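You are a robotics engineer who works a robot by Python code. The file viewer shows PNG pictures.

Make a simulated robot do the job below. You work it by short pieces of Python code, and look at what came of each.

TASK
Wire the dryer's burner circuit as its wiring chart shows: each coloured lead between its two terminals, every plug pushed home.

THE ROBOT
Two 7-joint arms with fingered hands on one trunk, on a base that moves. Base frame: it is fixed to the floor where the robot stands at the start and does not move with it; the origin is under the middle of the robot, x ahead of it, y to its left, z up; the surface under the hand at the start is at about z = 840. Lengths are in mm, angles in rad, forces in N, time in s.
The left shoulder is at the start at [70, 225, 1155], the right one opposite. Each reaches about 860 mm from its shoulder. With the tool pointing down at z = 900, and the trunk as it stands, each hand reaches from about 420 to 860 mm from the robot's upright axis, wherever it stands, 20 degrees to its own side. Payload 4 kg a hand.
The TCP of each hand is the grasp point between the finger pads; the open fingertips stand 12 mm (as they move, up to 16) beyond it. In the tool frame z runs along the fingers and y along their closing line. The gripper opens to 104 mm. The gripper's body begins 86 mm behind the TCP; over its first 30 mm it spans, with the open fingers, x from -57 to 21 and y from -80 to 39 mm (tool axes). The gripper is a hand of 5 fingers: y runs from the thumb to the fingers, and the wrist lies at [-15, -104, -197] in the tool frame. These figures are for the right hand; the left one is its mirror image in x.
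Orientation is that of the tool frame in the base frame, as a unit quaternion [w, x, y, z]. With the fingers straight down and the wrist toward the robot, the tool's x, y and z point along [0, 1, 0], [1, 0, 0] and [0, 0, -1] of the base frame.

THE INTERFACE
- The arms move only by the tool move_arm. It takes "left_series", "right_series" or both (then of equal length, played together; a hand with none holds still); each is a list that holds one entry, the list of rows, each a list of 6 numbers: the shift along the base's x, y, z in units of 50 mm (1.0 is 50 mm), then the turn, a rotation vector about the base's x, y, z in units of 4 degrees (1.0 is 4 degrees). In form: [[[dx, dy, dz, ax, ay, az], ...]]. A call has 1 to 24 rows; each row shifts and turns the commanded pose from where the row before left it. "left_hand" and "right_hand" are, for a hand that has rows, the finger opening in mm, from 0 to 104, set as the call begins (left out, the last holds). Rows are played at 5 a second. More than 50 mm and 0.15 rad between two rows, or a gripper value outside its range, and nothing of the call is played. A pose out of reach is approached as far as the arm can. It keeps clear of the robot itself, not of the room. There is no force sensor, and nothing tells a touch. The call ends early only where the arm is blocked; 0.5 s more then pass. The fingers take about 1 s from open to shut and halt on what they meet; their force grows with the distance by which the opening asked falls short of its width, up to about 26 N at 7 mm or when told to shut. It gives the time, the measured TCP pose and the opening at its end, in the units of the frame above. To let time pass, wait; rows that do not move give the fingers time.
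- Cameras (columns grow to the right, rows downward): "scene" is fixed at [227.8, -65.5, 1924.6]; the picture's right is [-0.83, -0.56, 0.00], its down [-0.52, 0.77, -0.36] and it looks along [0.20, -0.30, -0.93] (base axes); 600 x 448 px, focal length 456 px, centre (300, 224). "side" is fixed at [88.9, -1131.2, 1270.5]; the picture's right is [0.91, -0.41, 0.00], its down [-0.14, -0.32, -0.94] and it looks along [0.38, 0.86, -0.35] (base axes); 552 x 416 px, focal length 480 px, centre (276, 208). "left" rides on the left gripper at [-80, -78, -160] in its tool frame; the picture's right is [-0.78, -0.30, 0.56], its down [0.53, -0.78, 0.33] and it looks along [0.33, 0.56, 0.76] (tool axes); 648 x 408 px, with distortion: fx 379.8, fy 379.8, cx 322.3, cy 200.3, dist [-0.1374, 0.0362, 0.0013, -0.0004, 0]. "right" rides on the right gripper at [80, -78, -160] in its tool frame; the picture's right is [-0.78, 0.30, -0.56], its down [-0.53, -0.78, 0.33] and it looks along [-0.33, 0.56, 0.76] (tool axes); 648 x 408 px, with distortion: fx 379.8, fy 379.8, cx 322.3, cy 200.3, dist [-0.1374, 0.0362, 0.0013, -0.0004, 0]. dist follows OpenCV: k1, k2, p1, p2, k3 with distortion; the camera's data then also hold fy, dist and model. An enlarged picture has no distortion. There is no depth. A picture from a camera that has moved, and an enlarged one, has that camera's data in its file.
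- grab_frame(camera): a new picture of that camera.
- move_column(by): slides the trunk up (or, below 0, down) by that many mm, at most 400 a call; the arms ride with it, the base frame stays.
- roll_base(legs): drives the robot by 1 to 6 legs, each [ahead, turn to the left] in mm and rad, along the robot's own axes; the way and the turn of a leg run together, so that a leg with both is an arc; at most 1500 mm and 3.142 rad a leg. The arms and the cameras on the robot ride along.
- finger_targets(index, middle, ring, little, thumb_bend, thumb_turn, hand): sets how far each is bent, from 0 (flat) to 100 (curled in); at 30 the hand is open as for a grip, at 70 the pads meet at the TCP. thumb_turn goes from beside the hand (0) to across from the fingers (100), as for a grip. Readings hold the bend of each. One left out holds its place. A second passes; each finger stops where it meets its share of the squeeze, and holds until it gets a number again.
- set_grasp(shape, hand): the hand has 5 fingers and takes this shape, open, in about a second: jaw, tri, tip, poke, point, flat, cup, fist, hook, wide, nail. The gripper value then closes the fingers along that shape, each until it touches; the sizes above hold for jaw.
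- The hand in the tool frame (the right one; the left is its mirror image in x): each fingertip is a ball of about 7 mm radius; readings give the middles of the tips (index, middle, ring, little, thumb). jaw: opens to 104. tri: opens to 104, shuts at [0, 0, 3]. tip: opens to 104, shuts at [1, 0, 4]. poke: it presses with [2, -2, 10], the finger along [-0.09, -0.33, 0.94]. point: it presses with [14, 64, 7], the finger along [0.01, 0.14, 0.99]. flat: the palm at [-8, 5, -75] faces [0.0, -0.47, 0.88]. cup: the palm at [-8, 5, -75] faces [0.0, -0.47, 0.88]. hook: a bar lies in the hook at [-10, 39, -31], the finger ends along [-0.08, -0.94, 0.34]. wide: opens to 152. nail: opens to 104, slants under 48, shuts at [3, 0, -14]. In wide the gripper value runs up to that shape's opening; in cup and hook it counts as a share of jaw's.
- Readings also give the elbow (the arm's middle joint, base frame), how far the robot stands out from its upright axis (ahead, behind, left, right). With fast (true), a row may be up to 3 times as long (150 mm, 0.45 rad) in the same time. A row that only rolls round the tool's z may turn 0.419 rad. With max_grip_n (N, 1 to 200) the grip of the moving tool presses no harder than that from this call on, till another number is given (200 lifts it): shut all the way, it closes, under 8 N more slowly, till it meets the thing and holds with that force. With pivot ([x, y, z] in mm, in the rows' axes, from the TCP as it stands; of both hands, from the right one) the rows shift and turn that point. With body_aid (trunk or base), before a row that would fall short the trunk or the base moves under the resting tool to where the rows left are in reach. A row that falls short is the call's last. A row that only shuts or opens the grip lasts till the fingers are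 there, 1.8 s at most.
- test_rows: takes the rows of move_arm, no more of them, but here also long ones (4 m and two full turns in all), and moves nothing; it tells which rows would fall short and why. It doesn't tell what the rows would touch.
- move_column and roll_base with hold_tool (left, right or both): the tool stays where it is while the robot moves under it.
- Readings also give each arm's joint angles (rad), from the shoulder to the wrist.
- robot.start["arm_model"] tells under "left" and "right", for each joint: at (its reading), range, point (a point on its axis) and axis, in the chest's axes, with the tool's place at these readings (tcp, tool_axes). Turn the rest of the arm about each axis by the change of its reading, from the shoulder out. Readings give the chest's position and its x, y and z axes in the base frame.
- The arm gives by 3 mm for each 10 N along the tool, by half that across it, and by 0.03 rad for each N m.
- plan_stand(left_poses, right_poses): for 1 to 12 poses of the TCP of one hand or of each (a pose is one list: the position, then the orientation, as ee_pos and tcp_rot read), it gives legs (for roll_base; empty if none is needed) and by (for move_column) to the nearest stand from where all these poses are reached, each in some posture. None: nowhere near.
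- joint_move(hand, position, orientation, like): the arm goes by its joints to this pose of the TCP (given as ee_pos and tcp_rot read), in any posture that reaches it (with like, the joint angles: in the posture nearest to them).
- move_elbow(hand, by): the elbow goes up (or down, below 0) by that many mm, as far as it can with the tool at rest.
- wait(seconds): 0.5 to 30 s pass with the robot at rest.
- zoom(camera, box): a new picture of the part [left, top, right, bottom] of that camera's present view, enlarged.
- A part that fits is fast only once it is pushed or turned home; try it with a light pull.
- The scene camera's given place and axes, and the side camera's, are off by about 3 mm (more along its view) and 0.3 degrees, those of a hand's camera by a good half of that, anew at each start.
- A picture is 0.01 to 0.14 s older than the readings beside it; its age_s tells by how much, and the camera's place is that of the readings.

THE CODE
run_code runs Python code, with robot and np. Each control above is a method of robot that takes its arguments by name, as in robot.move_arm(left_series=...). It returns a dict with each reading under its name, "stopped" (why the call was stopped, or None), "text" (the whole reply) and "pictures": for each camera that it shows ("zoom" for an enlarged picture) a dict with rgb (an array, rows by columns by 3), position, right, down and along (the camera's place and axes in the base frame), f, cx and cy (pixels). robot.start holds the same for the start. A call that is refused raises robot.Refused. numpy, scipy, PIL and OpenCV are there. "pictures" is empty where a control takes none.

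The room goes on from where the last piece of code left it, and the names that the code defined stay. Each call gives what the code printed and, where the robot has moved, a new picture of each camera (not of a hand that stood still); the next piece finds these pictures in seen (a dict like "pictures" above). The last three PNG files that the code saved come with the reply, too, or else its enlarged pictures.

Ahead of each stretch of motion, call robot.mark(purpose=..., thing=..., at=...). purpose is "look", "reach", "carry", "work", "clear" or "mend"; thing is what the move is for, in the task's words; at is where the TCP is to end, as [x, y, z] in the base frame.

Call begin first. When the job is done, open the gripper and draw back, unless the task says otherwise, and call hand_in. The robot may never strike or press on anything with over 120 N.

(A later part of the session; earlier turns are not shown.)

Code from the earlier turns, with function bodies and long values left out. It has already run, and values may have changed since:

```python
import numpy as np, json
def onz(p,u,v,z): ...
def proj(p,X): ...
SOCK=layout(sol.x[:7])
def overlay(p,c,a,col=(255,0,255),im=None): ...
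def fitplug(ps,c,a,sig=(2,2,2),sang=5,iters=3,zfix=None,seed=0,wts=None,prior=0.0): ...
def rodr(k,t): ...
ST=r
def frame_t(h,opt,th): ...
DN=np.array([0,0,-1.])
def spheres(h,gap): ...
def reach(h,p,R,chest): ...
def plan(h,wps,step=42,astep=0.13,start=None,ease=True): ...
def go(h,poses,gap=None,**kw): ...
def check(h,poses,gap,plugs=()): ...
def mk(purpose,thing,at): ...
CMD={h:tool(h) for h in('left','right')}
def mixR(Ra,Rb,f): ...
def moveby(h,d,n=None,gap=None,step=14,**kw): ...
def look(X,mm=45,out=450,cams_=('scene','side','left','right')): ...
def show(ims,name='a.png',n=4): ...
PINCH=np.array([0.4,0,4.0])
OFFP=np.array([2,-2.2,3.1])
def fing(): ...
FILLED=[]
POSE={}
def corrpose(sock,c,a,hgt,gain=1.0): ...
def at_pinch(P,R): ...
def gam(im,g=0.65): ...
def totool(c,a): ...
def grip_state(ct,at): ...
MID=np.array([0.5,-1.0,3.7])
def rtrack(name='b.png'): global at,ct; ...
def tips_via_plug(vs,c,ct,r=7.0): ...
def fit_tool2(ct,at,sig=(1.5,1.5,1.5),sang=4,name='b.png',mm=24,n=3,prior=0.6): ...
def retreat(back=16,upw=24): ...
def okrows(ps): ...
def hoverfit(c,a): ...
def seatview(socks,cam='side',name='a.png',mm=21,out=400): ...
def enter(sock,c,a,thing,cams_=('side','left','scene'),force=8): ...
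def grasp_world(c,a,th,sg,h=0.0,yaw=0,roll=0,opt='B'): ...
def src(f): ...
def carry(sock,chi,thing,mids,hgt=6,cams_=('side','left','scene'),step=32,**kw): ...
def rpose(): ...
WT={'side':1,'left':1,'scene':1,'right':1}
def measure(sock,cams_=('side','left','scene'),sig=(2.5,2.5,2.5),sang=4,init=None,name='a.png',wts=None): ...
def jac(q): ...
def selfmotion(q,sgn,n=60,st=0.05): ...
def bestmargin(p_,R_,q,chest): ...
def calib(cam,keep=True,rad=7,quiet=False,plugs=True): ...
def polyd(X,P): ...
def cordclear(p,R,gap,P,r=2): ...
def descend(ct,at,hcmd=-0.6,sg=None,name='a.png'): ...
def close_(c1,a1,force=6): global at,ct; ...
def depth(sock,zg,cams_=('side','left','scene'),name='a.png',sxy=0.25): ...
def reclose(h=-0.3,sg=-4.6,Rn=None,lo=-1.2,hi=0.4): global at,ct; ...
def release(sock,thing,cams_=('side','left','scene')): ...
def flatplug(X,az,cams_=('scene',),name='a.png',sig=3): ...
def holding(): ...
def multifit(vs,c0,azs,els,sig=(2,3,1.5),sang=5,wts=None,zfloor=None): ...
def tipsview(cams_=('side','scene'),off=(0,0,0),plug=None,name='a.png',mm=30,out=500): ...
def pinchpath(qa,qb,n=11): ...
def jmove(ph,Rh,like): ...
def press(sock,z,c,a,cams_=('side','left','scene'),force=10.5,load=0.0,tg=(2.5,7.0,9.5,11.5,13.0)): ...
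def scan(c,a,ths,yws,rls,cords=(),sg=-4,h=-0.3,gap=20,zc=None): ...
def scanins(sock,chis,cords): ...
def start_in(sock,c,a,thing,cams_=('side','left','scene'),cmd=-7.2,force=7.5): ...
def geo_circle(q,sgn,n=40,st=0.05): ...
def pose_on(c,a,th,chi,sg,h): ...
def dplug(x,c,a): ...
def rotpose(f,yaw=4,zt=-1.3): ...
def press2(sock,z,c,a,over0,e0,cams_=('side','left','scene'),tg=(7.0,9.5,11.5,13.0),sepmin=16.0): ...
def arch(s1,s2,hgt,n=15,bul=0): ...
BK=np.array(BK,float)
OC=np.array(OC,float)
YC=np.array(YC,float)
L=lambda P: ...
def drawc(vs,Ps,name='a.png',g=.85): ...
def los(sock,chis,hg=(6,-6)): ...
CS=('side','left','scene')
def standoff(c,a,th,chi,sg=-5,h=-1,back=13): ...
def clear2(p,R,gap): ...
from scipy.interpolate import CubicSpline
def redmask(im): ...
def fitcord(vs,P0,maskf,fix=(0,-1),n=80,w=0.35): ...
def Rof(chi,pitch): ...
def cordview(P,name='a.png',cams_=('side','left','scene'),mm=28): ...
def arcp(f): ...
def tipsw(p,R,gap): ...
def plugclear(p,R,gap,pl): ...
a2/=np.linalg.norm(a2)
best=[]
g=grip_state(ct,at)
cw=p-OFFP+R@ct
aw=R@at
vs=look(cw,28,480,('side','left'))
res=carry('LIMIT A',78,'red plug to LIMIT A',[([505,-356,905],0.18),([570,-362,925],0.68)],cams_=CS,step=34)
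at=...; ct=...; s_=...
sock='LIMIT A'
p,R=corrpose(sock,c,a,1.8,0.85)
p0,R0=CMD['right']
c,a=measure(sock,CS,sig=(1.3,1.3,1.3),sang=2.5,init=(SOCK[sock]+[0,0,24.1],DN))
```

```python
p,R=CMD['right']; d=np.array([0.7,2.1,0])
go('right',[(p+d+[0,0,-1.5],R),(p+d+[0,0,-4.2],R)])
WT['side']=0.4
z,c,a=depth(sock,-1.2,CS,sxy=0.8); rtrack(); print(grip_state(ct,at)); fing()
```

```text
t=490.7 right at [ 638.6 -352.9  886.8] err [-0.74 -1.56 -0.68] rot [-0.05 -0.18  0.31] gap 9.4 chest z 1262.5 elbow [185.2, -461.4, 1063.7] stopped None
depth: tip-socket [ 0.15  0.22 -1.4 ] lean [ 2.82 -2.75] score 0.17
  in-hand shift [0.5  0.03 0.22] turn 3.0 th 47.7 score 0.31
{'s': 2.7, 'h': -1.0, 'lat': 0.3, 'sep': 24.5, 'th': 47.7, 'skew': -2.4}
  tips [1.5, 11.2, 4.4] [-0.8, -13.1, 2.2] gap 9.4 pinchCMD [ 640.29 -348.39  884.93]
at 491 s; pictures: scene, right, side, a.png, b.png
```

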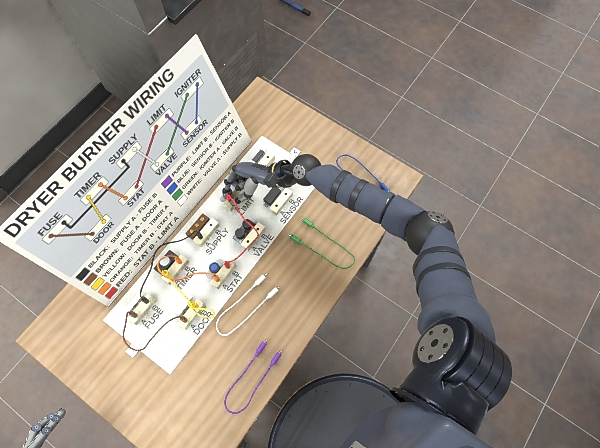

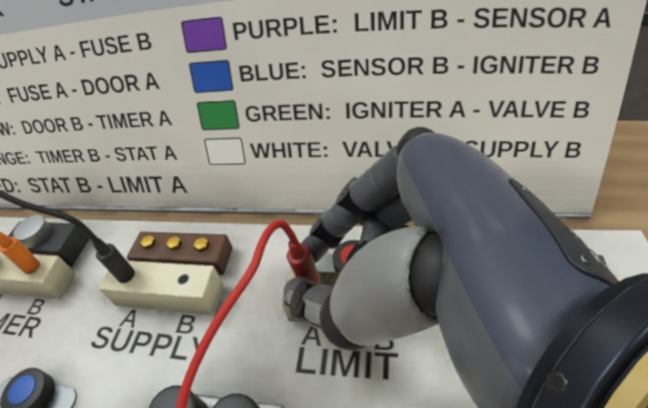

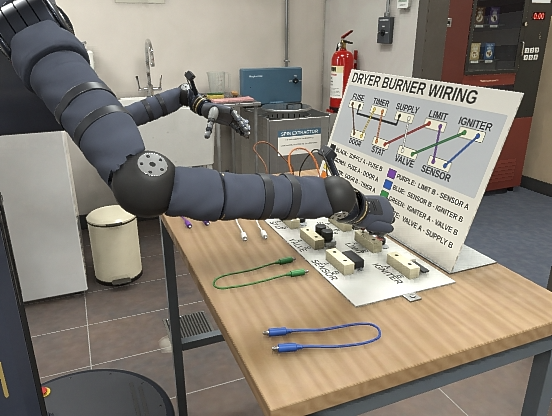

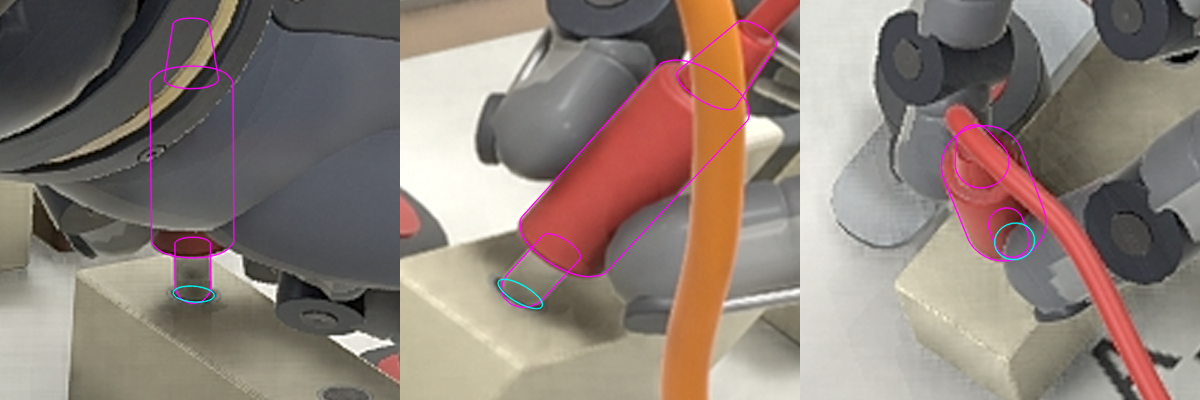

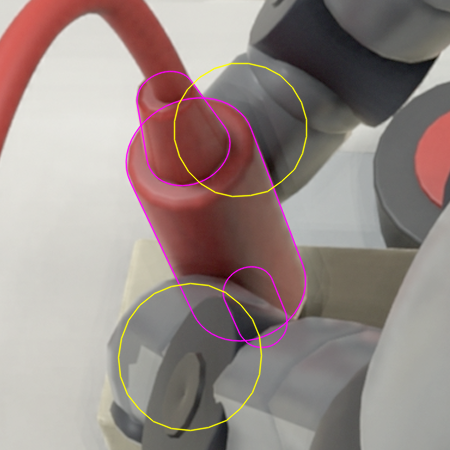

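```python
def push1(sock,z,a,load=0.0,over=2.5,force=10.5,cams_=None,lat=None):
    global OV,E0
    cams_=cams_ or CS; E0=min(0.5,ST['right_ee_pos'][2]-CMD['right'][0][2]-load); st=9.55+z-load+over; OV=over
    L_=np.r_[np.clip(a[:2]*23,-2,2) if lat is None else lat,0]; p,R=CMD['right']; n=int(np.ceil(st/3.2))
    go('right',[(p+L_*min(1,(i+1)*1.6/n)-[0,0,st*(i+1)/n],R) for i in range(n)],gap=0,max_grip_n=force); fing()
    z,c,a=depth(sock,-5.0,cams_); rtrack(); print(grip_state(ct,at)); return z,c,a
z,c,a=push1(sock,-1.4,a,load=-0.5,over=2.0,lat=np.array([1.1,-1.4]))
```

```text
t=491.9 right at [ 639.6 -354.9  880.1] err [-0.84 -2.16  3.27] rot [ 0.31 -0.12  0.11] gap 9.5 chest z 1263.6 elbow [193.5, -459.2, 1058.6] stopped None
  tips [0.7, 10.1, 4.3] [1.1, -11.6, 2.1] gap 9.5 pinchCMD [ 641.39 -349.79  874.28]
depth: tip-socket [ 0.29  0.36 -5.82] lean [-0.74  5.71] score 0.12
  in-hand shift [-0.53  0.23 -0.36] turn 2.8 th 45.3 score 0.14
{'s': 2.2, 'h': -1.8, 'lat': 0.2, 'sep': 21.8, 'th': 45.3, 'skew': -3.8}
at 492 s; pictures: scene, right, side, a.png, b.png
```

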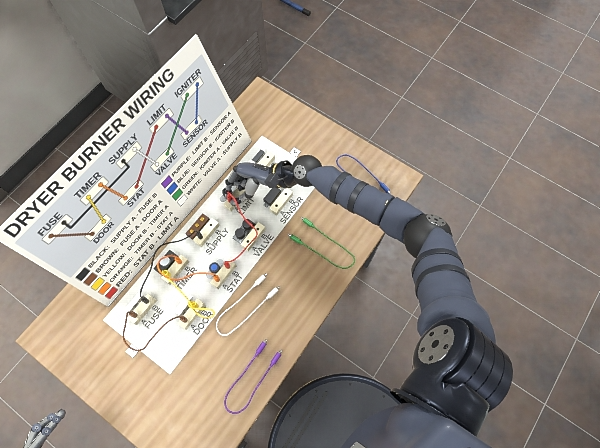

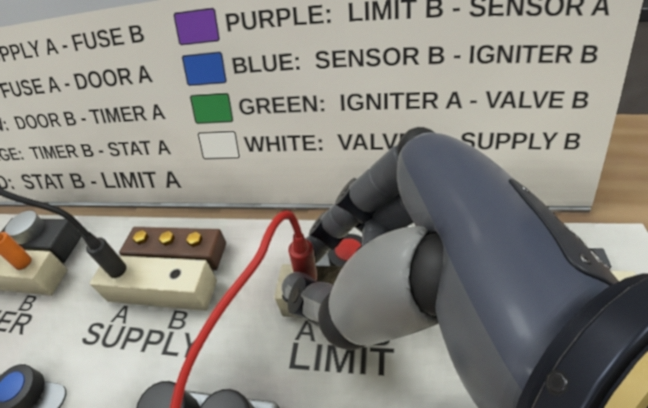

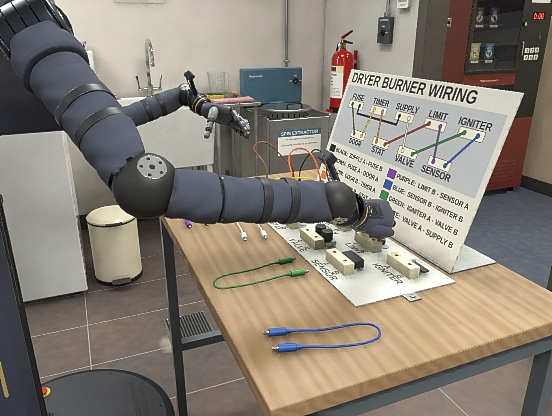

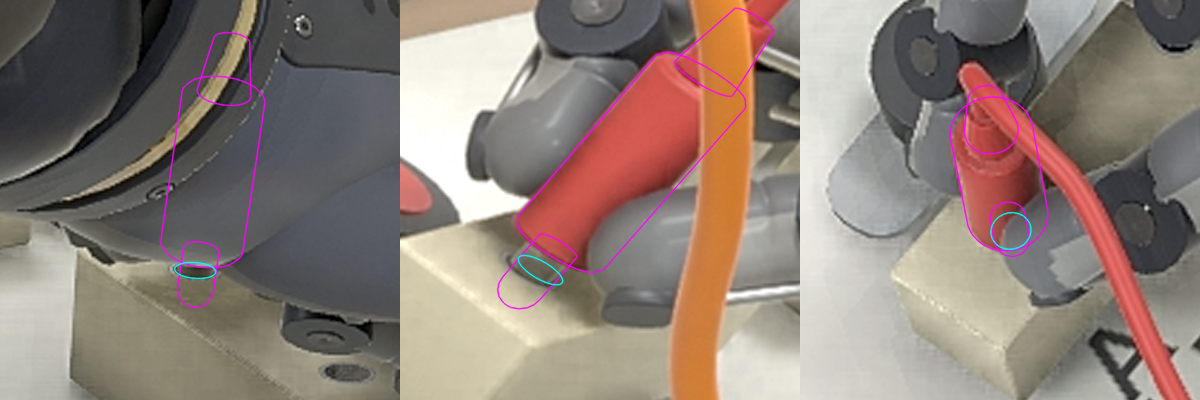

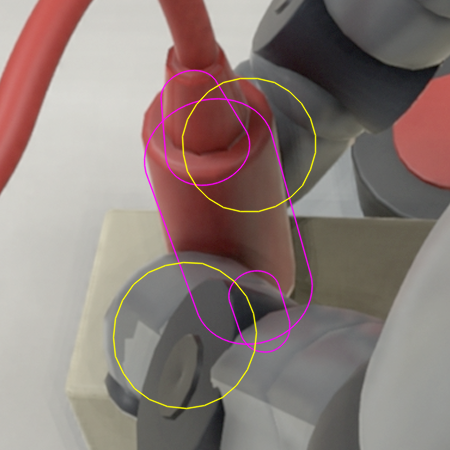

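```python
moveby('right',[0,0.8,3.6],1)
p,R=CMD['right']; R5=rodr(R[:,1],np.radians(5))@R
if -R5[2,2]<-R[2,2]: R5=rodr(R[:,1],np.radians(-5))@R
Pm=p+R@MID
go('right',[(p,R),(Pm+[0,0,3.5]-mixR(R,R5,.5)@MID,mixR(R,R5,.5)),(Pm+[0,0,7.5]-R5@MID,R5)],gap=19); fing()
WT['side']=0.6; z,c,a=depth(sock,-5.0,CS)
c1,a1=totool(c,a); ct,at,s_=fit_tool2(c1,a1,(1.5,1.5,1.5),3,'b.png',n=2); print(grip_state(ct,at),s_)
```

```text
t=492.4 right at [ 639.3 -353.5  879.9] err [-1.14 -1.56 -0.53] rot [0.25 0.11 0.19] gap 9.6 chest z 1263.5 elbow [190.2, -461.6, 1063.4] stopped None
t=494.4 right at [ 638.8 -354.   887. ] err [-1.66 -2.27 -1.18] rot [ 0.51 -0.21  0.21] gap 17.4 chest z 1264.4 elbow [188.7, -473.7, 1079.9] stopped None
  tips [0.1, 17.2, 4.2] [-0.1, -18.1, 3.0] gap 17.4 pinchCMD [ 641.38 -349.01  885.36]
depth: tip-socket [-0.03 -0.05 -5.09] lean [ 0.89 -0.27] score 0.2
{'s': -1.5, 'h': -0.2, 'lat': 0.5, 'sep': 35.3, 'th': 39.3, 'skew': -4.3} 0.3586784642113756
at 494 s; pictures: scene, right, side, a.png, b.png
```

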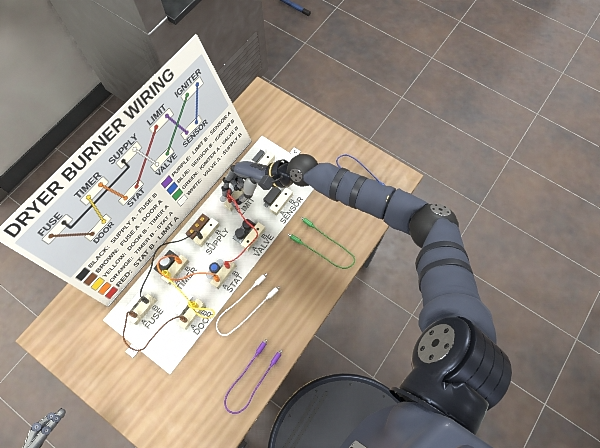

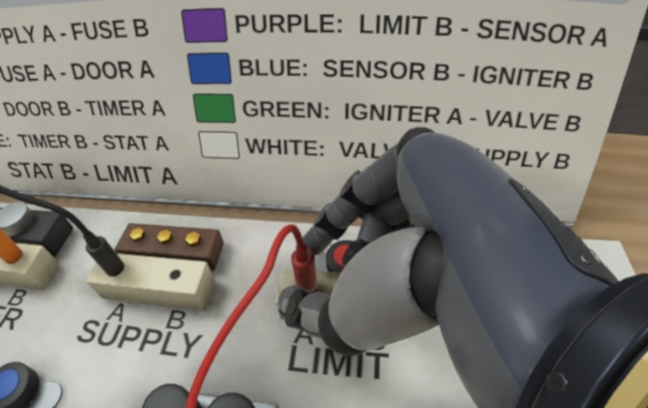

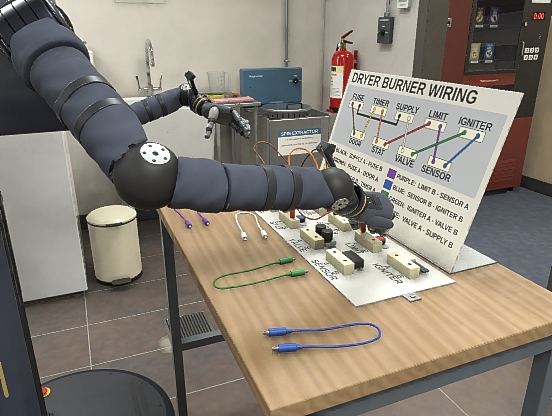

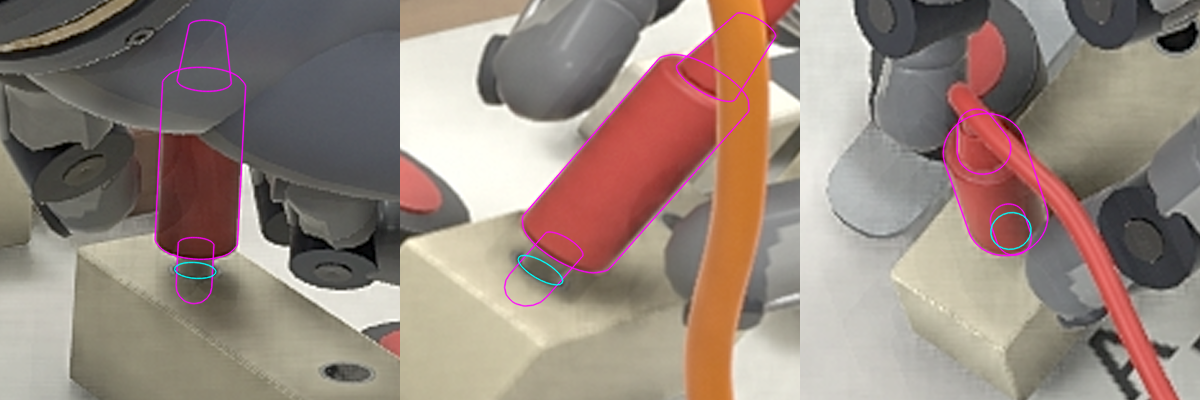

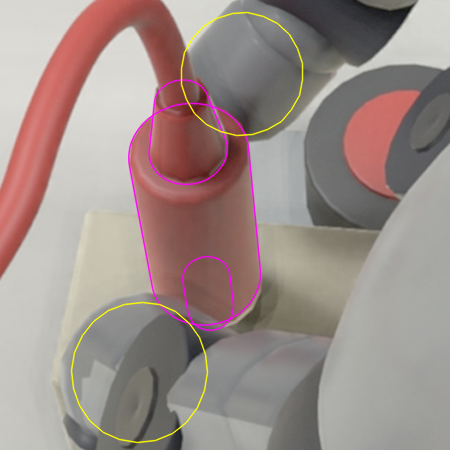

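```python
g=reclose(h=-1.0,sg=-5.5,lo=-2.0,hi=0.0)
if g is not None and holding():
    WT['side']=0.8
    z,c,a=depth(sock,-5.1,CS); e0=ST['right_ee_pos'][2]-CMD['right'][0][2]
    def press3(sock,z,c,a,load=0.0,cams_=None,tg=(7.0,9.5,11.5,13.0)):
        cams_=cams_ or CS; e0=ST['right_ee_pos'][2]-CMD['right'][0][2]-load; st=9.55+z-load+2.5; p,R=CMD['right']; n=int(np.ceil(st/3.2)); L_=np.r_[np.clip(a[:2]*20,-1.5,1.5),0]
        go('right',[(p+L_*min(1,(i+1)*1.6/n)-[0,0,st*(i+1)/n],R) for i in range(n)],gap=0,max_grip_n=10.5); fing()
        z,c,a=depth(sock,-5.6,cams_); sl=rtrack(); f=np.array(ST['right_fingertips'])
        if np.linalg.norm(f[0]-f[4])<16 or sl>2.6 or abs(f[0][0]-f[4][0])>5: print('SLIP'); return None
        return press2(sock,z,c,a,2.5,e0,cams_,tg)
    z=press3(sock,z,c,a)
```

```text
t=495.1 right at [ 640.6 -352.6  890.9] err [-0.98 -0.98 -1.13] rot [0.2  0.29 0.36] gap 17.4 chest z 1264.4 elbow [189.9, -474.3, 1082.1] stopped None
astride {'s': -5.6, 'h': -0.8, 'lat': -1.2, 'sep': 35.3, 'th': 39.2, 'skew': -4.2} 0.33
t=497.3 right at [ 640.2 -352.8  890.6] err [-1.38 -1.18 -1.43] rot [0.23 0.5  0.26] gap 5.6 chest z 1264.3 elbow [189.9, -474.3, 1082.1] stopped None
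  tips [1.7, 10.3, 4.0] [0.0, -12.2, 3.2] gap 5.6 pinchCMD [ 642.5  -348.91  889.21]
closed {'s': -5.1, 'h': -1.0, 'lat': -0.0, 'sep': 22.6, 'th': 41.2, 'skew': -5.6} 0.27
depth: tip-socket [-0.01 -0.14 -4.76] lean [-1.29 -1.82] score 0.17
t=498.2 right at [ 642.8 -353.9  888.9] err [ 1.67 -1.64  4.16] rot [0.27 0.11 0.14] gap 6.3 chest z 1262.8 elbow [195.5, -469.8, 1080.6] stopped None
  tips [1.5, 9.7, 4.5] [2.4, -10.3, 3.1] gap 6.3 pinchCMD [ 642.05 -349.54  881.92]
depth: tip-socket [-0.18 -0.1  -5.11] lean [-5.78 -2.73] score 0.14
  in-hand shift [ 0.64  0.74 -0.03] turn 1.9 th 42.8 score 0.28
t=499.0 right at [ 641.  -354.4  889.2] err [ 0.77 -1.57  8.96] rot [ 0.22 -0.35 -0.02] gap 6.4 chest z 1262.7 elbow [192.0, -471.1, 1081.7] stopped None
depth: tip-socket [-0.1  -0.27 -5.5 ] lean [-6.52 -4.42] score 0.13
  in-hand shift [0.73 0.67 0.04] turn 1.2 th 42.5 score 0.26
  overtravel 7.0 sep 20.1 dx -0.9
t=499.7 right at [ 641.  -352.7  887.4] err [1.67 1.03 9.66] rot [ 0.36 -0.39 -0.21] gap 6.8 chest z 1263.2 elbow [191.8, -472.5, 1076.8] stopped None
depth: tip-socket [-0.17 -0.07 -5.87] lean [-5.33  0.66] score 0.12
  in-hand shift [ 0.05  0.42 -0.18] turn 2.2 th 40.4 score 0.25
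  overtravel 9.5 sep 20.1 dx -0.9
t=500.4 right at [ 640.3 -355.3  883.2] err [ 1.87 -1.71  7.46] rot [ 0.41 -0.34 -0.09] gap 6.4 chest z 1263.6 elbow [194.0, -470.5, 1077.6] stopped None
depth: tip-socket [ 0.02  0.34 -9.85] lean [-3.12  2.15] score 0.13
  in-hand shift [-0.06 -0.14  0.04] turn 0.5 th 39.9 score 0.24
  overtravel 11.5 sep 21.1 dx -0.7
t=502.0 right at [ 638.5 -353.8  886.8] err [ 0.07 -0.21 -2.14] rot [0.19 0.38 0.14] gap 4.1 chest z 1263.1 elbow [184.5, -474.6, 1079.5] stopped None
  tips [1.5, 9.7, 4.5] [-1.5, -13.1, 3.3] gap 4.1 pinchCMD [ 639.35 -350.88  886.12]
depth: tip-socket [ 0.48 -0.23 -8.81] lean [6.41 0.62] score 0.15
after pull -8.81
at 502 s; pictures: scene, right, side, b.png, a.png
```

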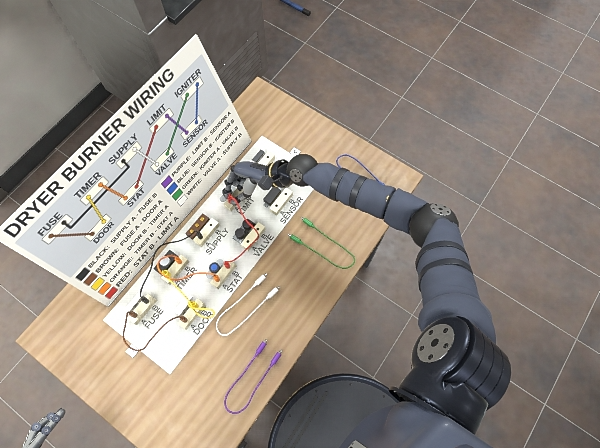

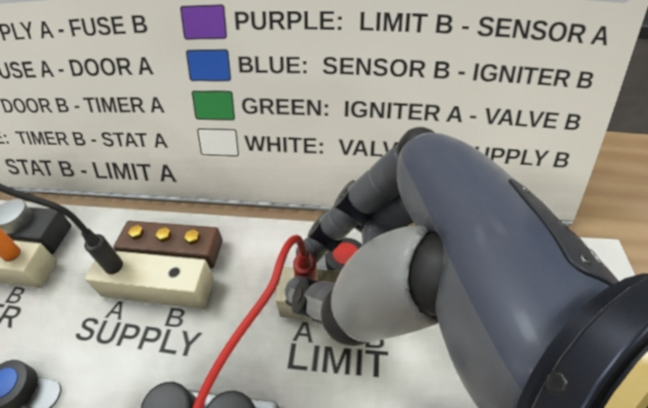

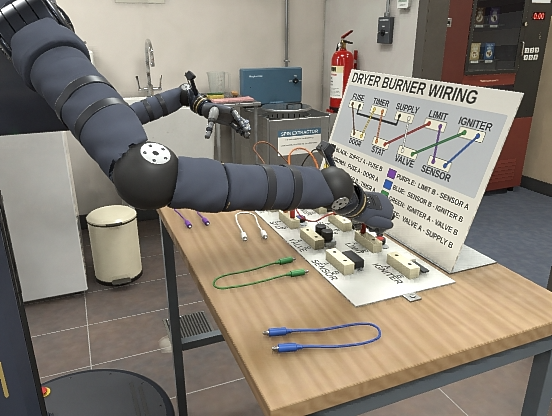

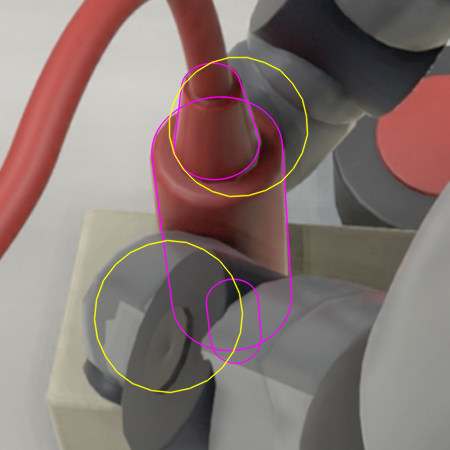

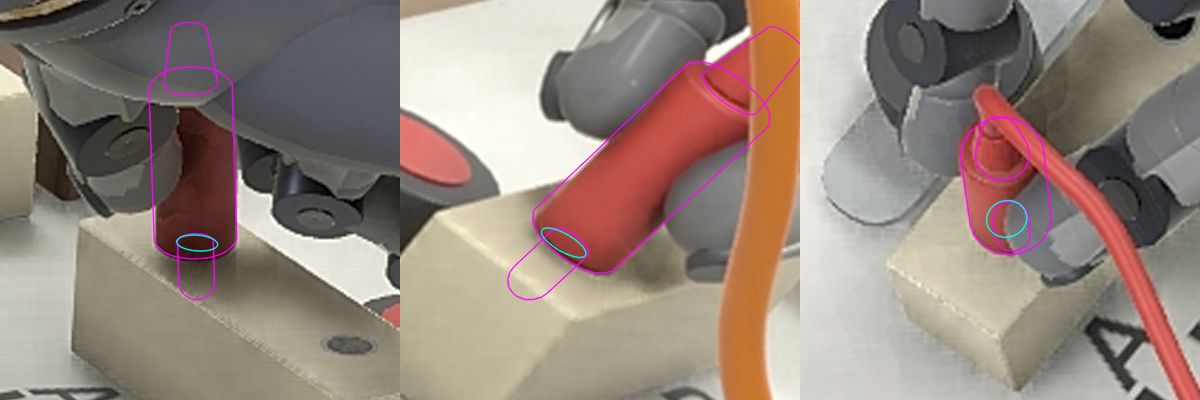

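```python
mk('clear','red plug in LIMIT A',retreat()[0])
moveby('right',[1.5,0,-1.8],1)
z=release('LIMIT A','red plug in LIMIT A',CS); print(z,FILLED)
show(seatview(['LIMIT A','STAT B'],'side')+seatview(['LIMIT A'],'left'),'b.png')
```

```text
t=502.5 right at [ 638.7 -354.8  887.6] err [-1.23 -1.21  0.46] rot [0.19 0.38 0.14] gap 4.4 chest z 1263.6 elbow [187.4, -475.9, 1080.0] stopped None
t=504.6 right at [ 639.9 -353.9  885.8] err [-0.03 -0.31 -1.34] rot [0.03 0.24 0.07] gap 18.9 chest z 1263.6 elbow [187.4, -475.9, 1080.0] stopped None
depth: tip-socket [ 0.3   0.07 -9.22] lean [2.88 2.13] score 0.22
-9.223944722951614 ['FUSE A', 'DOOR A', 'SUPPLY A', 'FUSE B', 'DOOR B', 'TIMER A', 'STAT A', 'TIMER B', 'STAT B', 'LIMIT A']
at 505 s; pictures: scene, right, side, a.png, b.png
```

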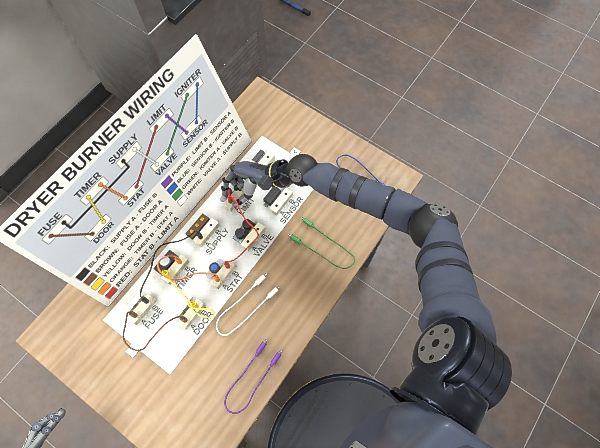

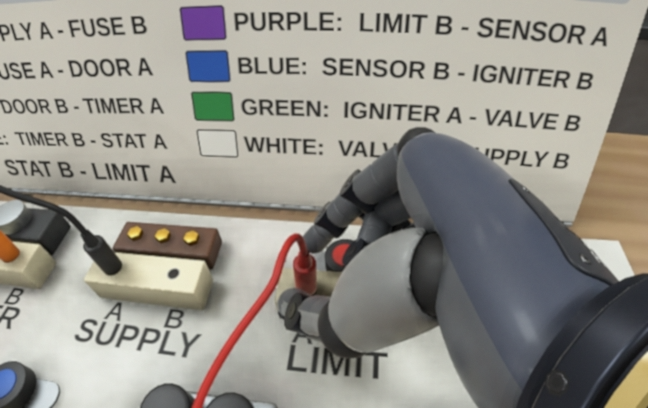

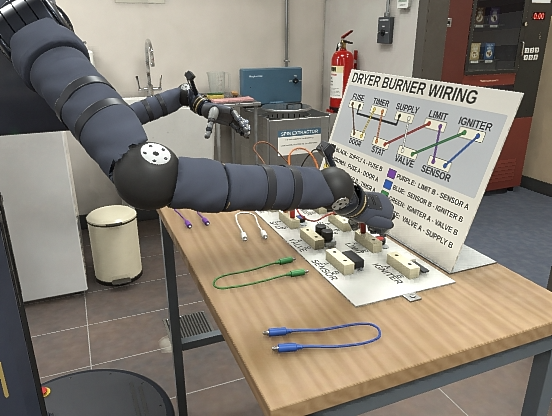

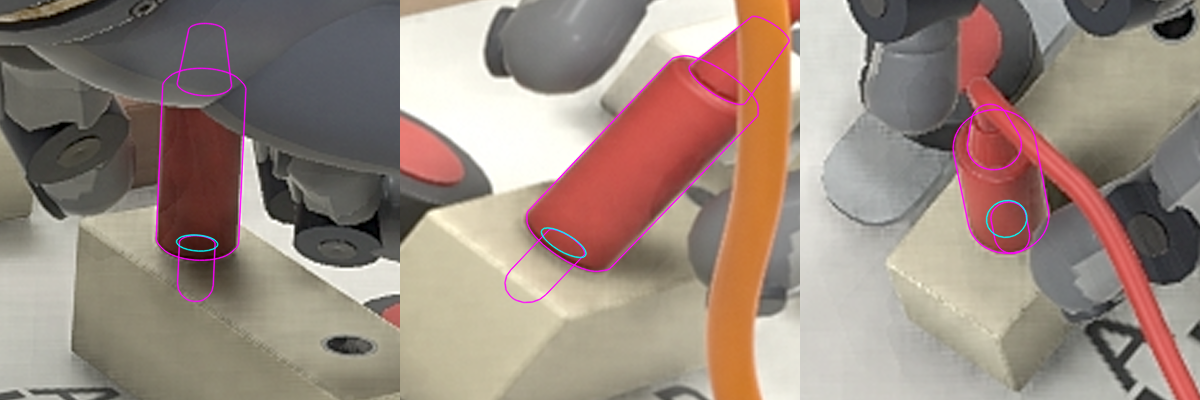

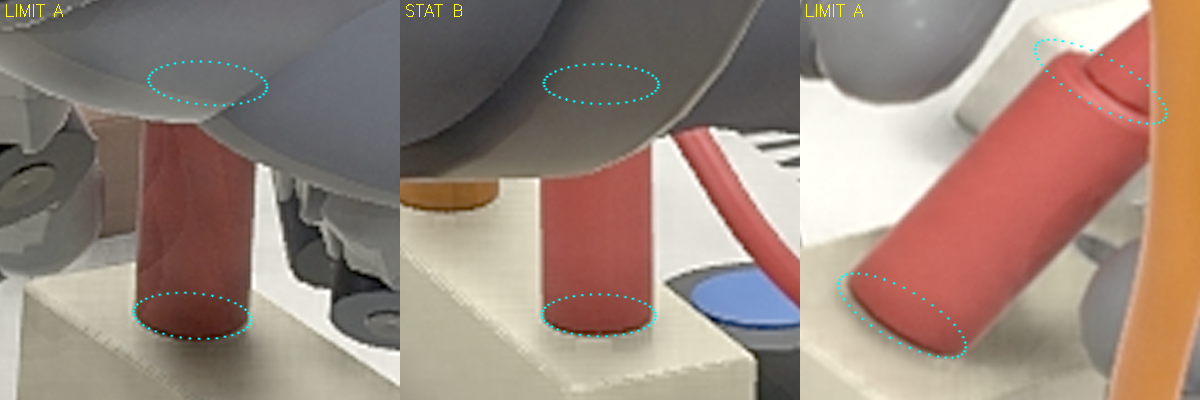

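```python
SKIP=[]
calib('right',False,quiet=True); vs2=look(np.array([590,-280,895.]),105,520,('scene','left','right','side')); POSE.pop('right',None)
P0=[(638.5,-351,898),(638,-349,916),(625,-335,915),(608,-312,892),(585,-290,878),(560,-270,885),(540,-250,908),(536,-225,922),(540.5,-211,899)]
RC=fitcord(vs2[:3],P0,redmask,w=3); drawc(vs2,[RC],'c.png'); print(np.round(RC[::2]).astype(int).tolist(),L(RC))
w1=flatplug(np.array([458,-231,842.75]),-102,('scene','side','left'),name='a.png'); w2=flatplug(np.array([417,-223,842.75]),-102,('scene','side','left'),name='b.png')
```

```text
[[639, -351, 898], [634, -348, 914], [635, -343, 898], [638, -347, 890], [639, -352, 897], [633, -351, 914], [614, -344, 919], [586, -333, 909], [568, -323, 906], [561, -319, 904], [559, -326, 886], [555, -307, 874], [541, -211, 899]] 302
plug [ 461.14 -231.01  842.75] az -100.1 el 0.0 0.36
plug [ 417.36 -222.83  842.75] az -101.7 el -0.0 0.35
at 505 s; pictures: a.png, b.png
```

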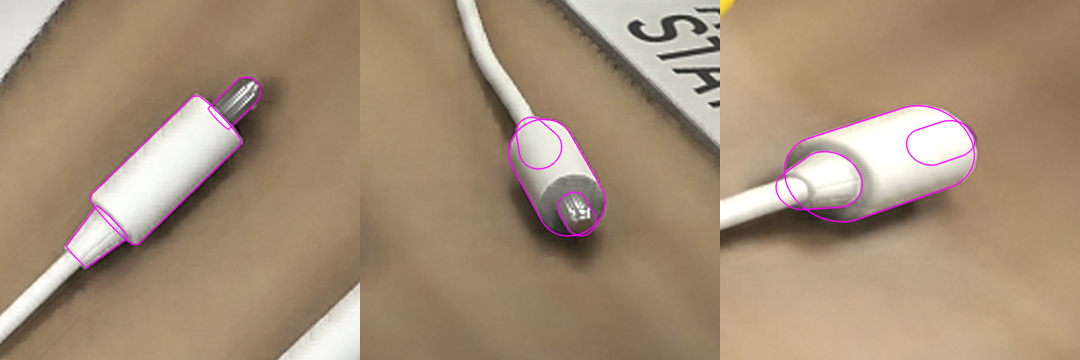

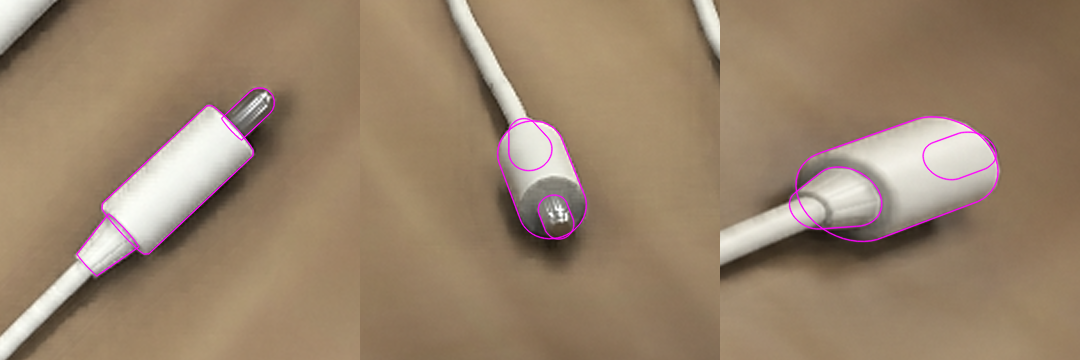

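```python
RC=np.array(P0,float); drawc(vs2[:3],[RC],'c.png')
```

```text
at 505 s; pictures: c.png
```

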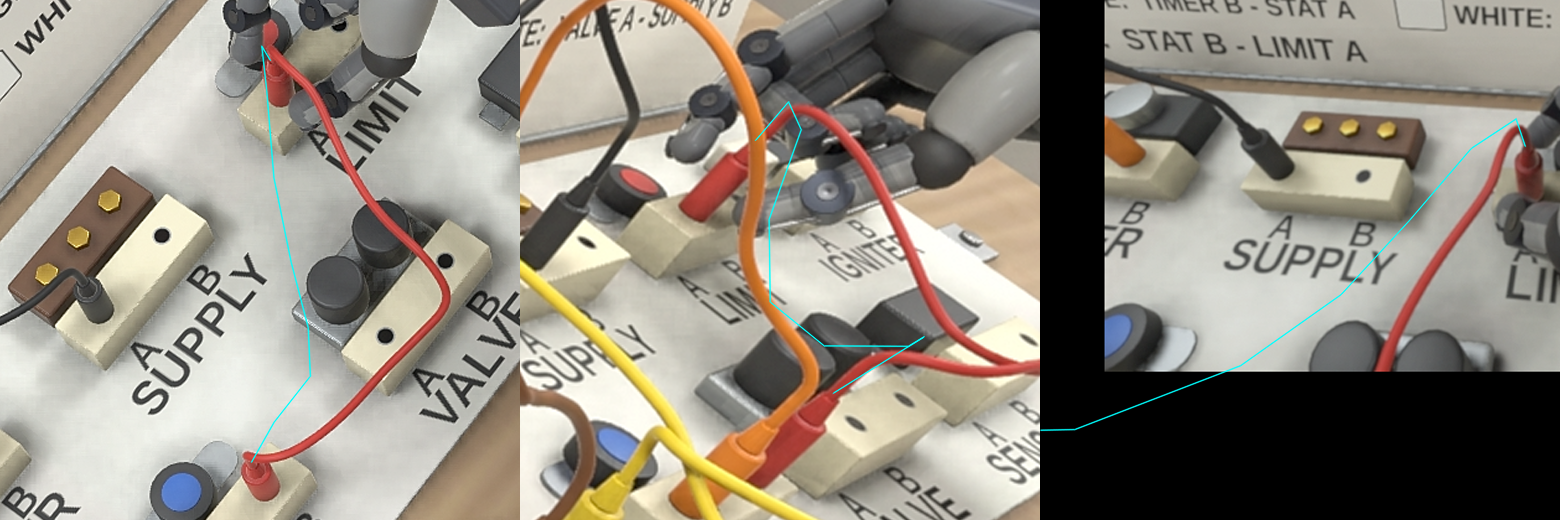

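```python
def tricord(va,pa,vb,pb,zr=(845,990)):
    pb=np.array(pb,float); t=np.r_[0,np.cumsum(np.linalg.norm(np.diff(pb,axis=0),axis=1))]; B=CubicSpline(t,pb)(np.linspace(0,t[-1],400)); out=[]
    for u,v in pa:
        Z=np.arange(*zr,0.5); X=np.array([onz(va,u,v,z) for z in Z]); q=proj(vb,X); d=np.linalg.norm(q[:,None]-B[None],axis=2).min(1); i=d.argmin(); out.append(np.r_[X[i],d[i]])
    return np.array(out)
A1=tricord(vs2[0],[(285,66),(315,100),(345,172),(380,215),(430,262),(447,295)],vs2[1],[(270,110),(295,107),(330,135),(370,205),(405,290),(440,338),(490,365),(530,366),(545,362)],(865,935))
A2=tricord(vs2[0],[(432,328),(385,370),(330,425),(280,455)],vs2[1],[(545,362),(520,368),(480,372),(420,365),(370,356),(340,372),(315,395)],(880,935))
print(np.round(np.r_[A1,A2]).astype(int).tolist())
RC=np.r_[[(638.5,-351,898),(637,-350,913)],A1[:,:3],A2[:,:3],[(538,-210,917),(540.5,-211,899)]]
drawc([vs2[0],vs2[1],vs2[3]],[RC],'c.png'); print(L(RC))
TH=38; a_=np.array([-np.sin(np.radians(TH)),0,np.cos(np.radians(TH))]); INH=(MID+a_*4.5,a_)
SKIP=['VALVE A']; print('VALVE A'); scanins('VALVE A',(-20,0,20,40,60,80,100),(RC,))
FILLED.append('VALVE A'); SKIP=['SUPPLY B']; print('SUPPLY B'); scanins('SUPPLY B',(10,20,30,40,50),(RC,BK)); FILLED.remove('VALVE A'); SKIP=[]
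```

```text
[[623, -346, 921, 0], [605, -342, 918, 0], [579, -325, 911, 1], [560, -321, 901, 0], [534, -318, 894, 1], [517, -308, 903, 0], [510, -291, 916, 2], [515, -267, 916, 0], [518, -236, 921, 0], [526, -216, 922, 1]]
284
VALVE A
-20 0.34 blk (17.4, 1) plg (21.7, 5) chart (169.4, 3) [(-15.6, 5)]
0 0.49 blk (17.0, 1) plg (35.1, 4) chart (173.2, 0) [(-8.5, 5)]
20 0.54 blk (13.5, 1) plg (44.1, 4) chart (166.8, 1) [(-9.1, 4)]
40 0.54 blk (13.4, 1) plg (52.0, 3) chart (157.1, 1) [(-9.6, 3)]
60 0.65 blk (13.4, 1) plg (57.5, 3) chart (149.8, 1) [(-9.6, 3)]
80 0.83 blk (12.5, 13) plg (56.1, 8) chart (143.9, 2) [(-9.8, 3)]
100 0.87 blk (9.4, 14) plg (43.7, 11) chart (135.7, 14) [(-9.3, 6)]
SUPPLY B
10 0.6 blk (9.2, 13) plg (7.1, 3) chart (72.6, 0) [(-3.3, 14), (11.4, 4)]
20 0.67 blk (10.4, 13) plg (10.4, 3) chart (69.6, 0) [(-8.1, 14), (14.7, 3)]
30 0.74 blk (13.1, 13) plg (12.9, 3) chart (64.9, 1) [(-9.3, 16), (16.9, 3)]
40 0.81 blk (17.4, 1) plg (9.7, 11) chart (60.3, 1) [(-10.4, 11), (19.5, 3)]
50 0.88 blk (13.6, 14) plg (2.3, 11) chart (56.3, 1) [(-10.7, 14), (22.3, 3)]
at 505 s; pictures: c.png
```

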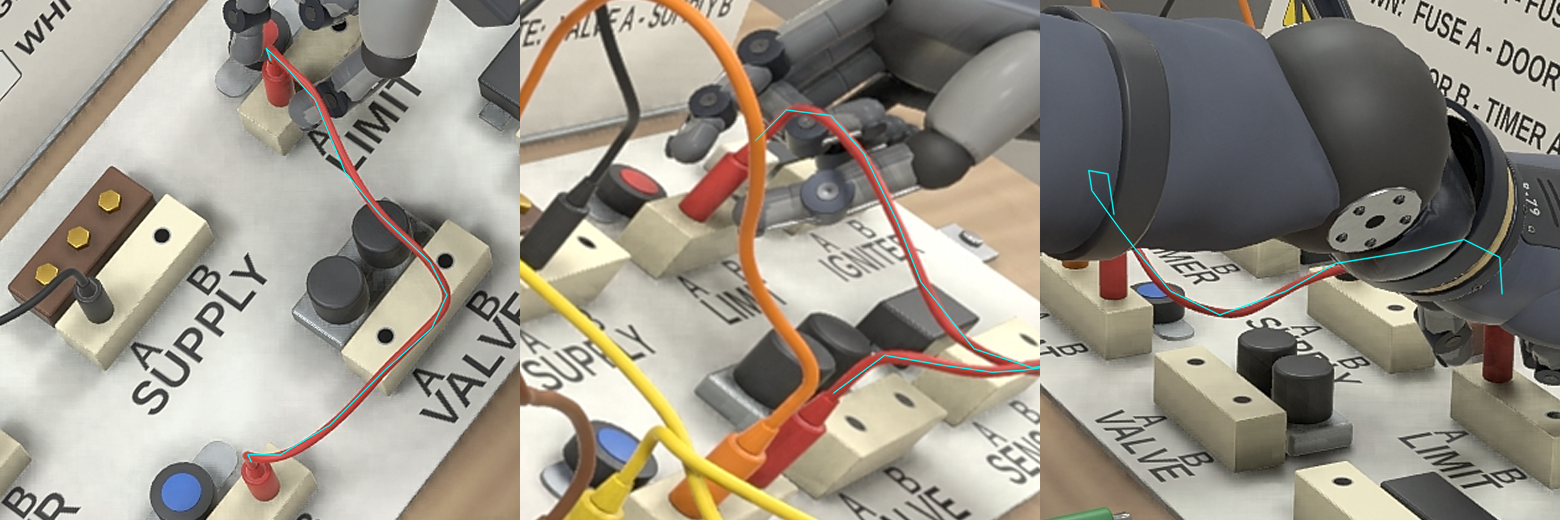

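```python
ch=np.array(ST['chest position']); RD=RC.copy()
for yw in(15,23,30):
    p1,R1=grasp_world(*w1,38,-5,h=0.5,yaw=yw,roll=1); b=reach('right',p1,R1,ch); q=p1-OFFP
    S_=spheres('right',19); X=q+S_[:,:3]@R1.T; dpl=np.hypot(np.maximum(495.3-X[:,0],0),np.maximum(X[:,2]-840.5,0))-S_[:,3]
    print(yw,round(b[0],2),clear2(q,R1,19),'plate',round(dpl.min(),1),plugclear(q,R1,19,w2),cordclear(q,R1,19,YC),cordclear(q,R1,19,RD),np.round(q+R1@[80,-78,-160]))
p1,R1=grasp_world(*w1,38,-5,h=0.5,yaw=24,roll=1); ph=p1+[0,0,16]; p0,R0=CMD['right']; PH=ph+R1@PINCH
pr,Rr=retreat(26,16)
wps=[(pr,Rr,14),at_pinch([600,-385,950],mixR(R0,R1,0.12)),at_pinch([510,-340,962],mixR(R0,R1,0.55)),at_pinch([462,-262,925],mixR(R0,R1,0.92)),at_pinch(PH+[0,-3,16],R1),(ph,R1,10)]
ps=plan('right',wps,step=36,astep=0.135); print(len(ps),check('right',ps[2:],20,FILLED)); print([min(cordclear(p-OFFP,R,20,P)[0] for p,R in ps[1:]) for P in(RD,OC,YC,BK)])
print(okrows(ps))
```

```text
15 0.29 {'table': (-2.2, 0), 'chart': (209.1, 2), 'blocks': (19.4, 2), 'plugs': (27.3, 8)} plate -3.7 (2.3, 4) (37.7, 15) (25.7, 14) [369. -55. 880.]
23 0.42 {'table': (-2.2, 0), 'chart': (214.5, 2), 'blocks': (24.8, 2), 'plugs': (32.3, 8)} plate -2.3 (1.7, 4) (41.4, 15) (28.6, 14) [346. -70. 880.]
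30 0.54 {'table': (-2.2, 0), 'chart': (219.7, 2), 'blocks': (30.1, 2), 'plugs': (36.9, 2)} plate -0.3 (1.6, 4) (43.2, 15) (31.4, 14) [328. -85. 880.]
19 (17, 0.24, {'table': (18.7, 1, 16), 'chart': (72.1, 1, 0), 'blocks': (25.4, 2, 16), 'plugs': (18.0, 0, 0)})
[10.2, 40.1, 41.6, 120.8]
True
at 505 s; pictures: scene, side
```

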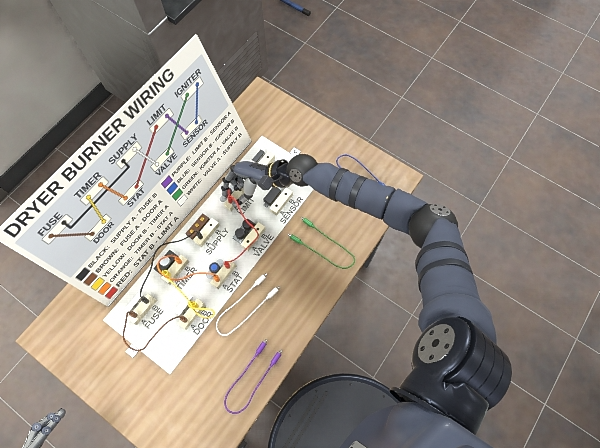

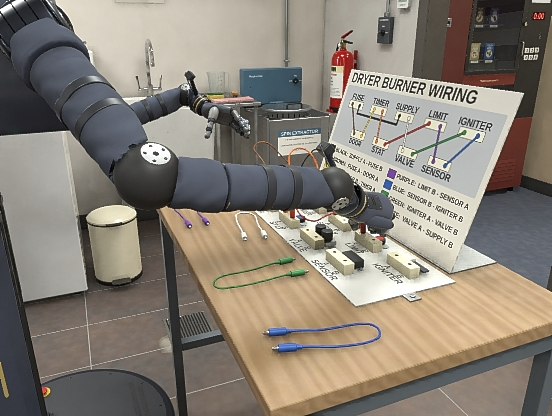

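```python
mk('reach','white lead, first plug',p1)
go('right',ps,gap=21); print(ST['right_joint angles'])
ct,at=hoverfit(*w1)
show(seatview(['LIMIT A'],'side')+seatview(['LIMIT A'],'left')+seatview(['LIMIT A'],'scene'),'a.png')
```

```text
t=508.7 right at [ 461.8 -227.8  863.7] err [-2.5  -2.28 -1.34] rot [ 0.22 -0.13 -0.01] gap 18.9 chest z 1263.5 elbow [212.0, -399.1, 1025.3] stopped None
[0.517, 0.618, -1.286, 1.976, -0.387, -1.754, 0.604]
{'s': -4.1, 'h': 16.6, 'lat': -1.1, 'sep': 36.7, 'th': 37.8, 'skew': -24.2} 0.22 offset [0.66 0.87 0.55]
at 509 s; pictures: scene, right, side, b.png, a.png
```

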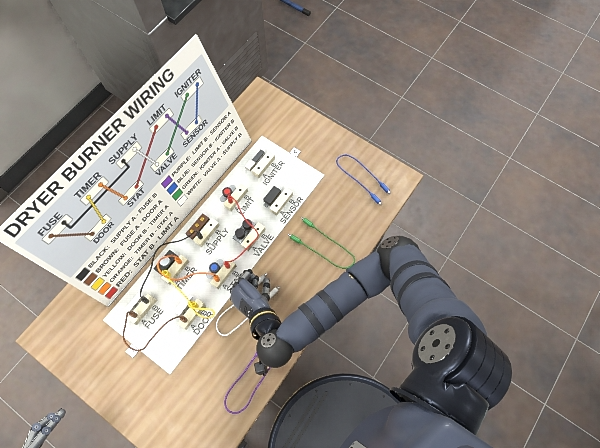

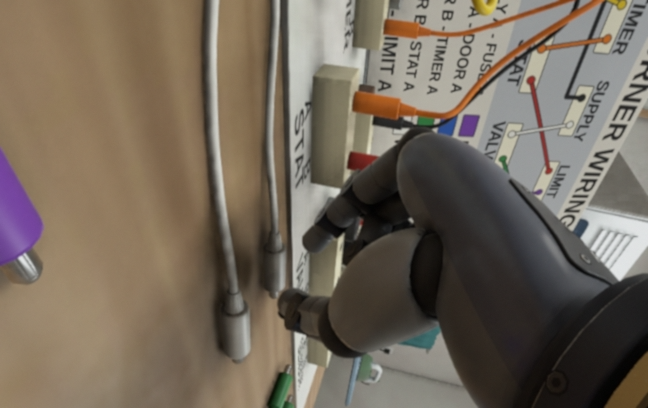

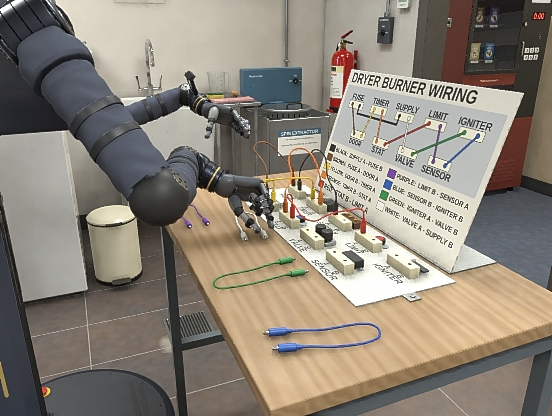

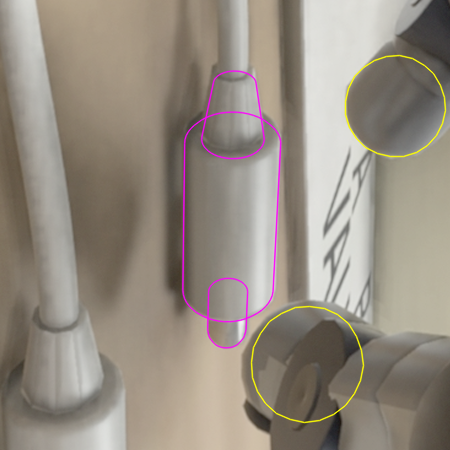

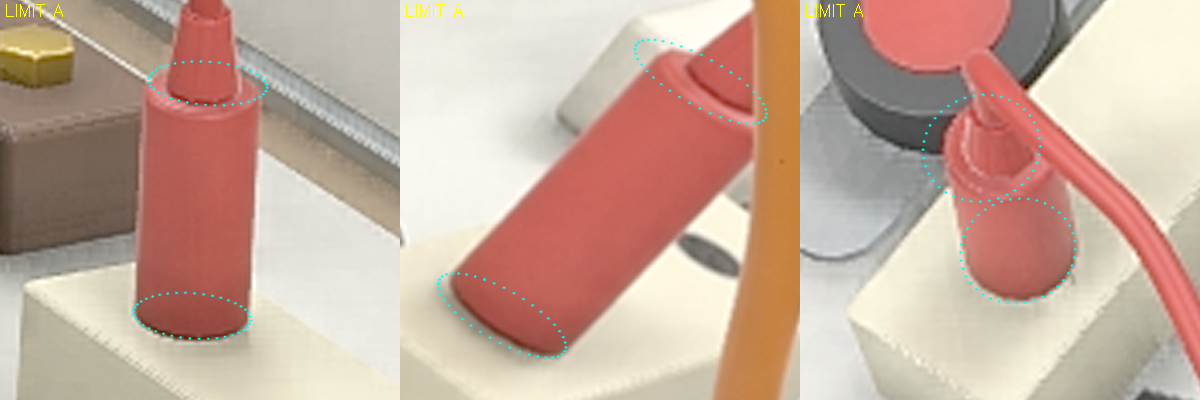

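```python
c1,a1,g=descend(ct,at,0.2,-3.5); fing()
if g['h']<2.0:
    moveby('right',[0,0,0],2,gap=0,max_grip_n=5); fing()
    a2=np.array([-np.sin(np.radians(38)),-0.08,np.cos(np.radians(38))]); a2/=np.linalg.norm(a2)
    def infit(a2,ss=(-6,-3,0),h=0.5):
        d=frame_t('right','B',np.degrees(np.arctan2(-a2[0],a2[2])))[1]
        best=[fit_tool2(MID-a2*s0+d*h,a2,(1.5,1.5,1.5),5,None,mm=22) for s0 in ss]; best.sort(key=lambda r:-r[2])
        return fit_tool2(best[0][0],best[0][1],(.7,.7,.7),2,mm=22)
    ct,at,s_=infit(a2); g=grip_state(ct,at); print('closed',g,round(s_,2),holding())
```

```text
t=509.8 right at [ 464.5 -226.4  850.5] err [-0.21 -0.27  1.17] rot [ 0.22 -0.13 -0.01] gap 18.9 chest z 1263.2 elbow [215.5, -399.9, 1024.4] stopped None
down {'s': -2.9, 'h': 2.3, 'lat': -2.2, 'sep': 35.5, 'th': 38.6, 'skew': -23.9} 0.2
  tips [0.1, 17.4, 3.7] [-1.3, -18.1, 3.1] gap 18.9 pinchCMD [ 465.46 -228.94  846.55]
at 510 s; pictures: scene, right, side, a.png
```

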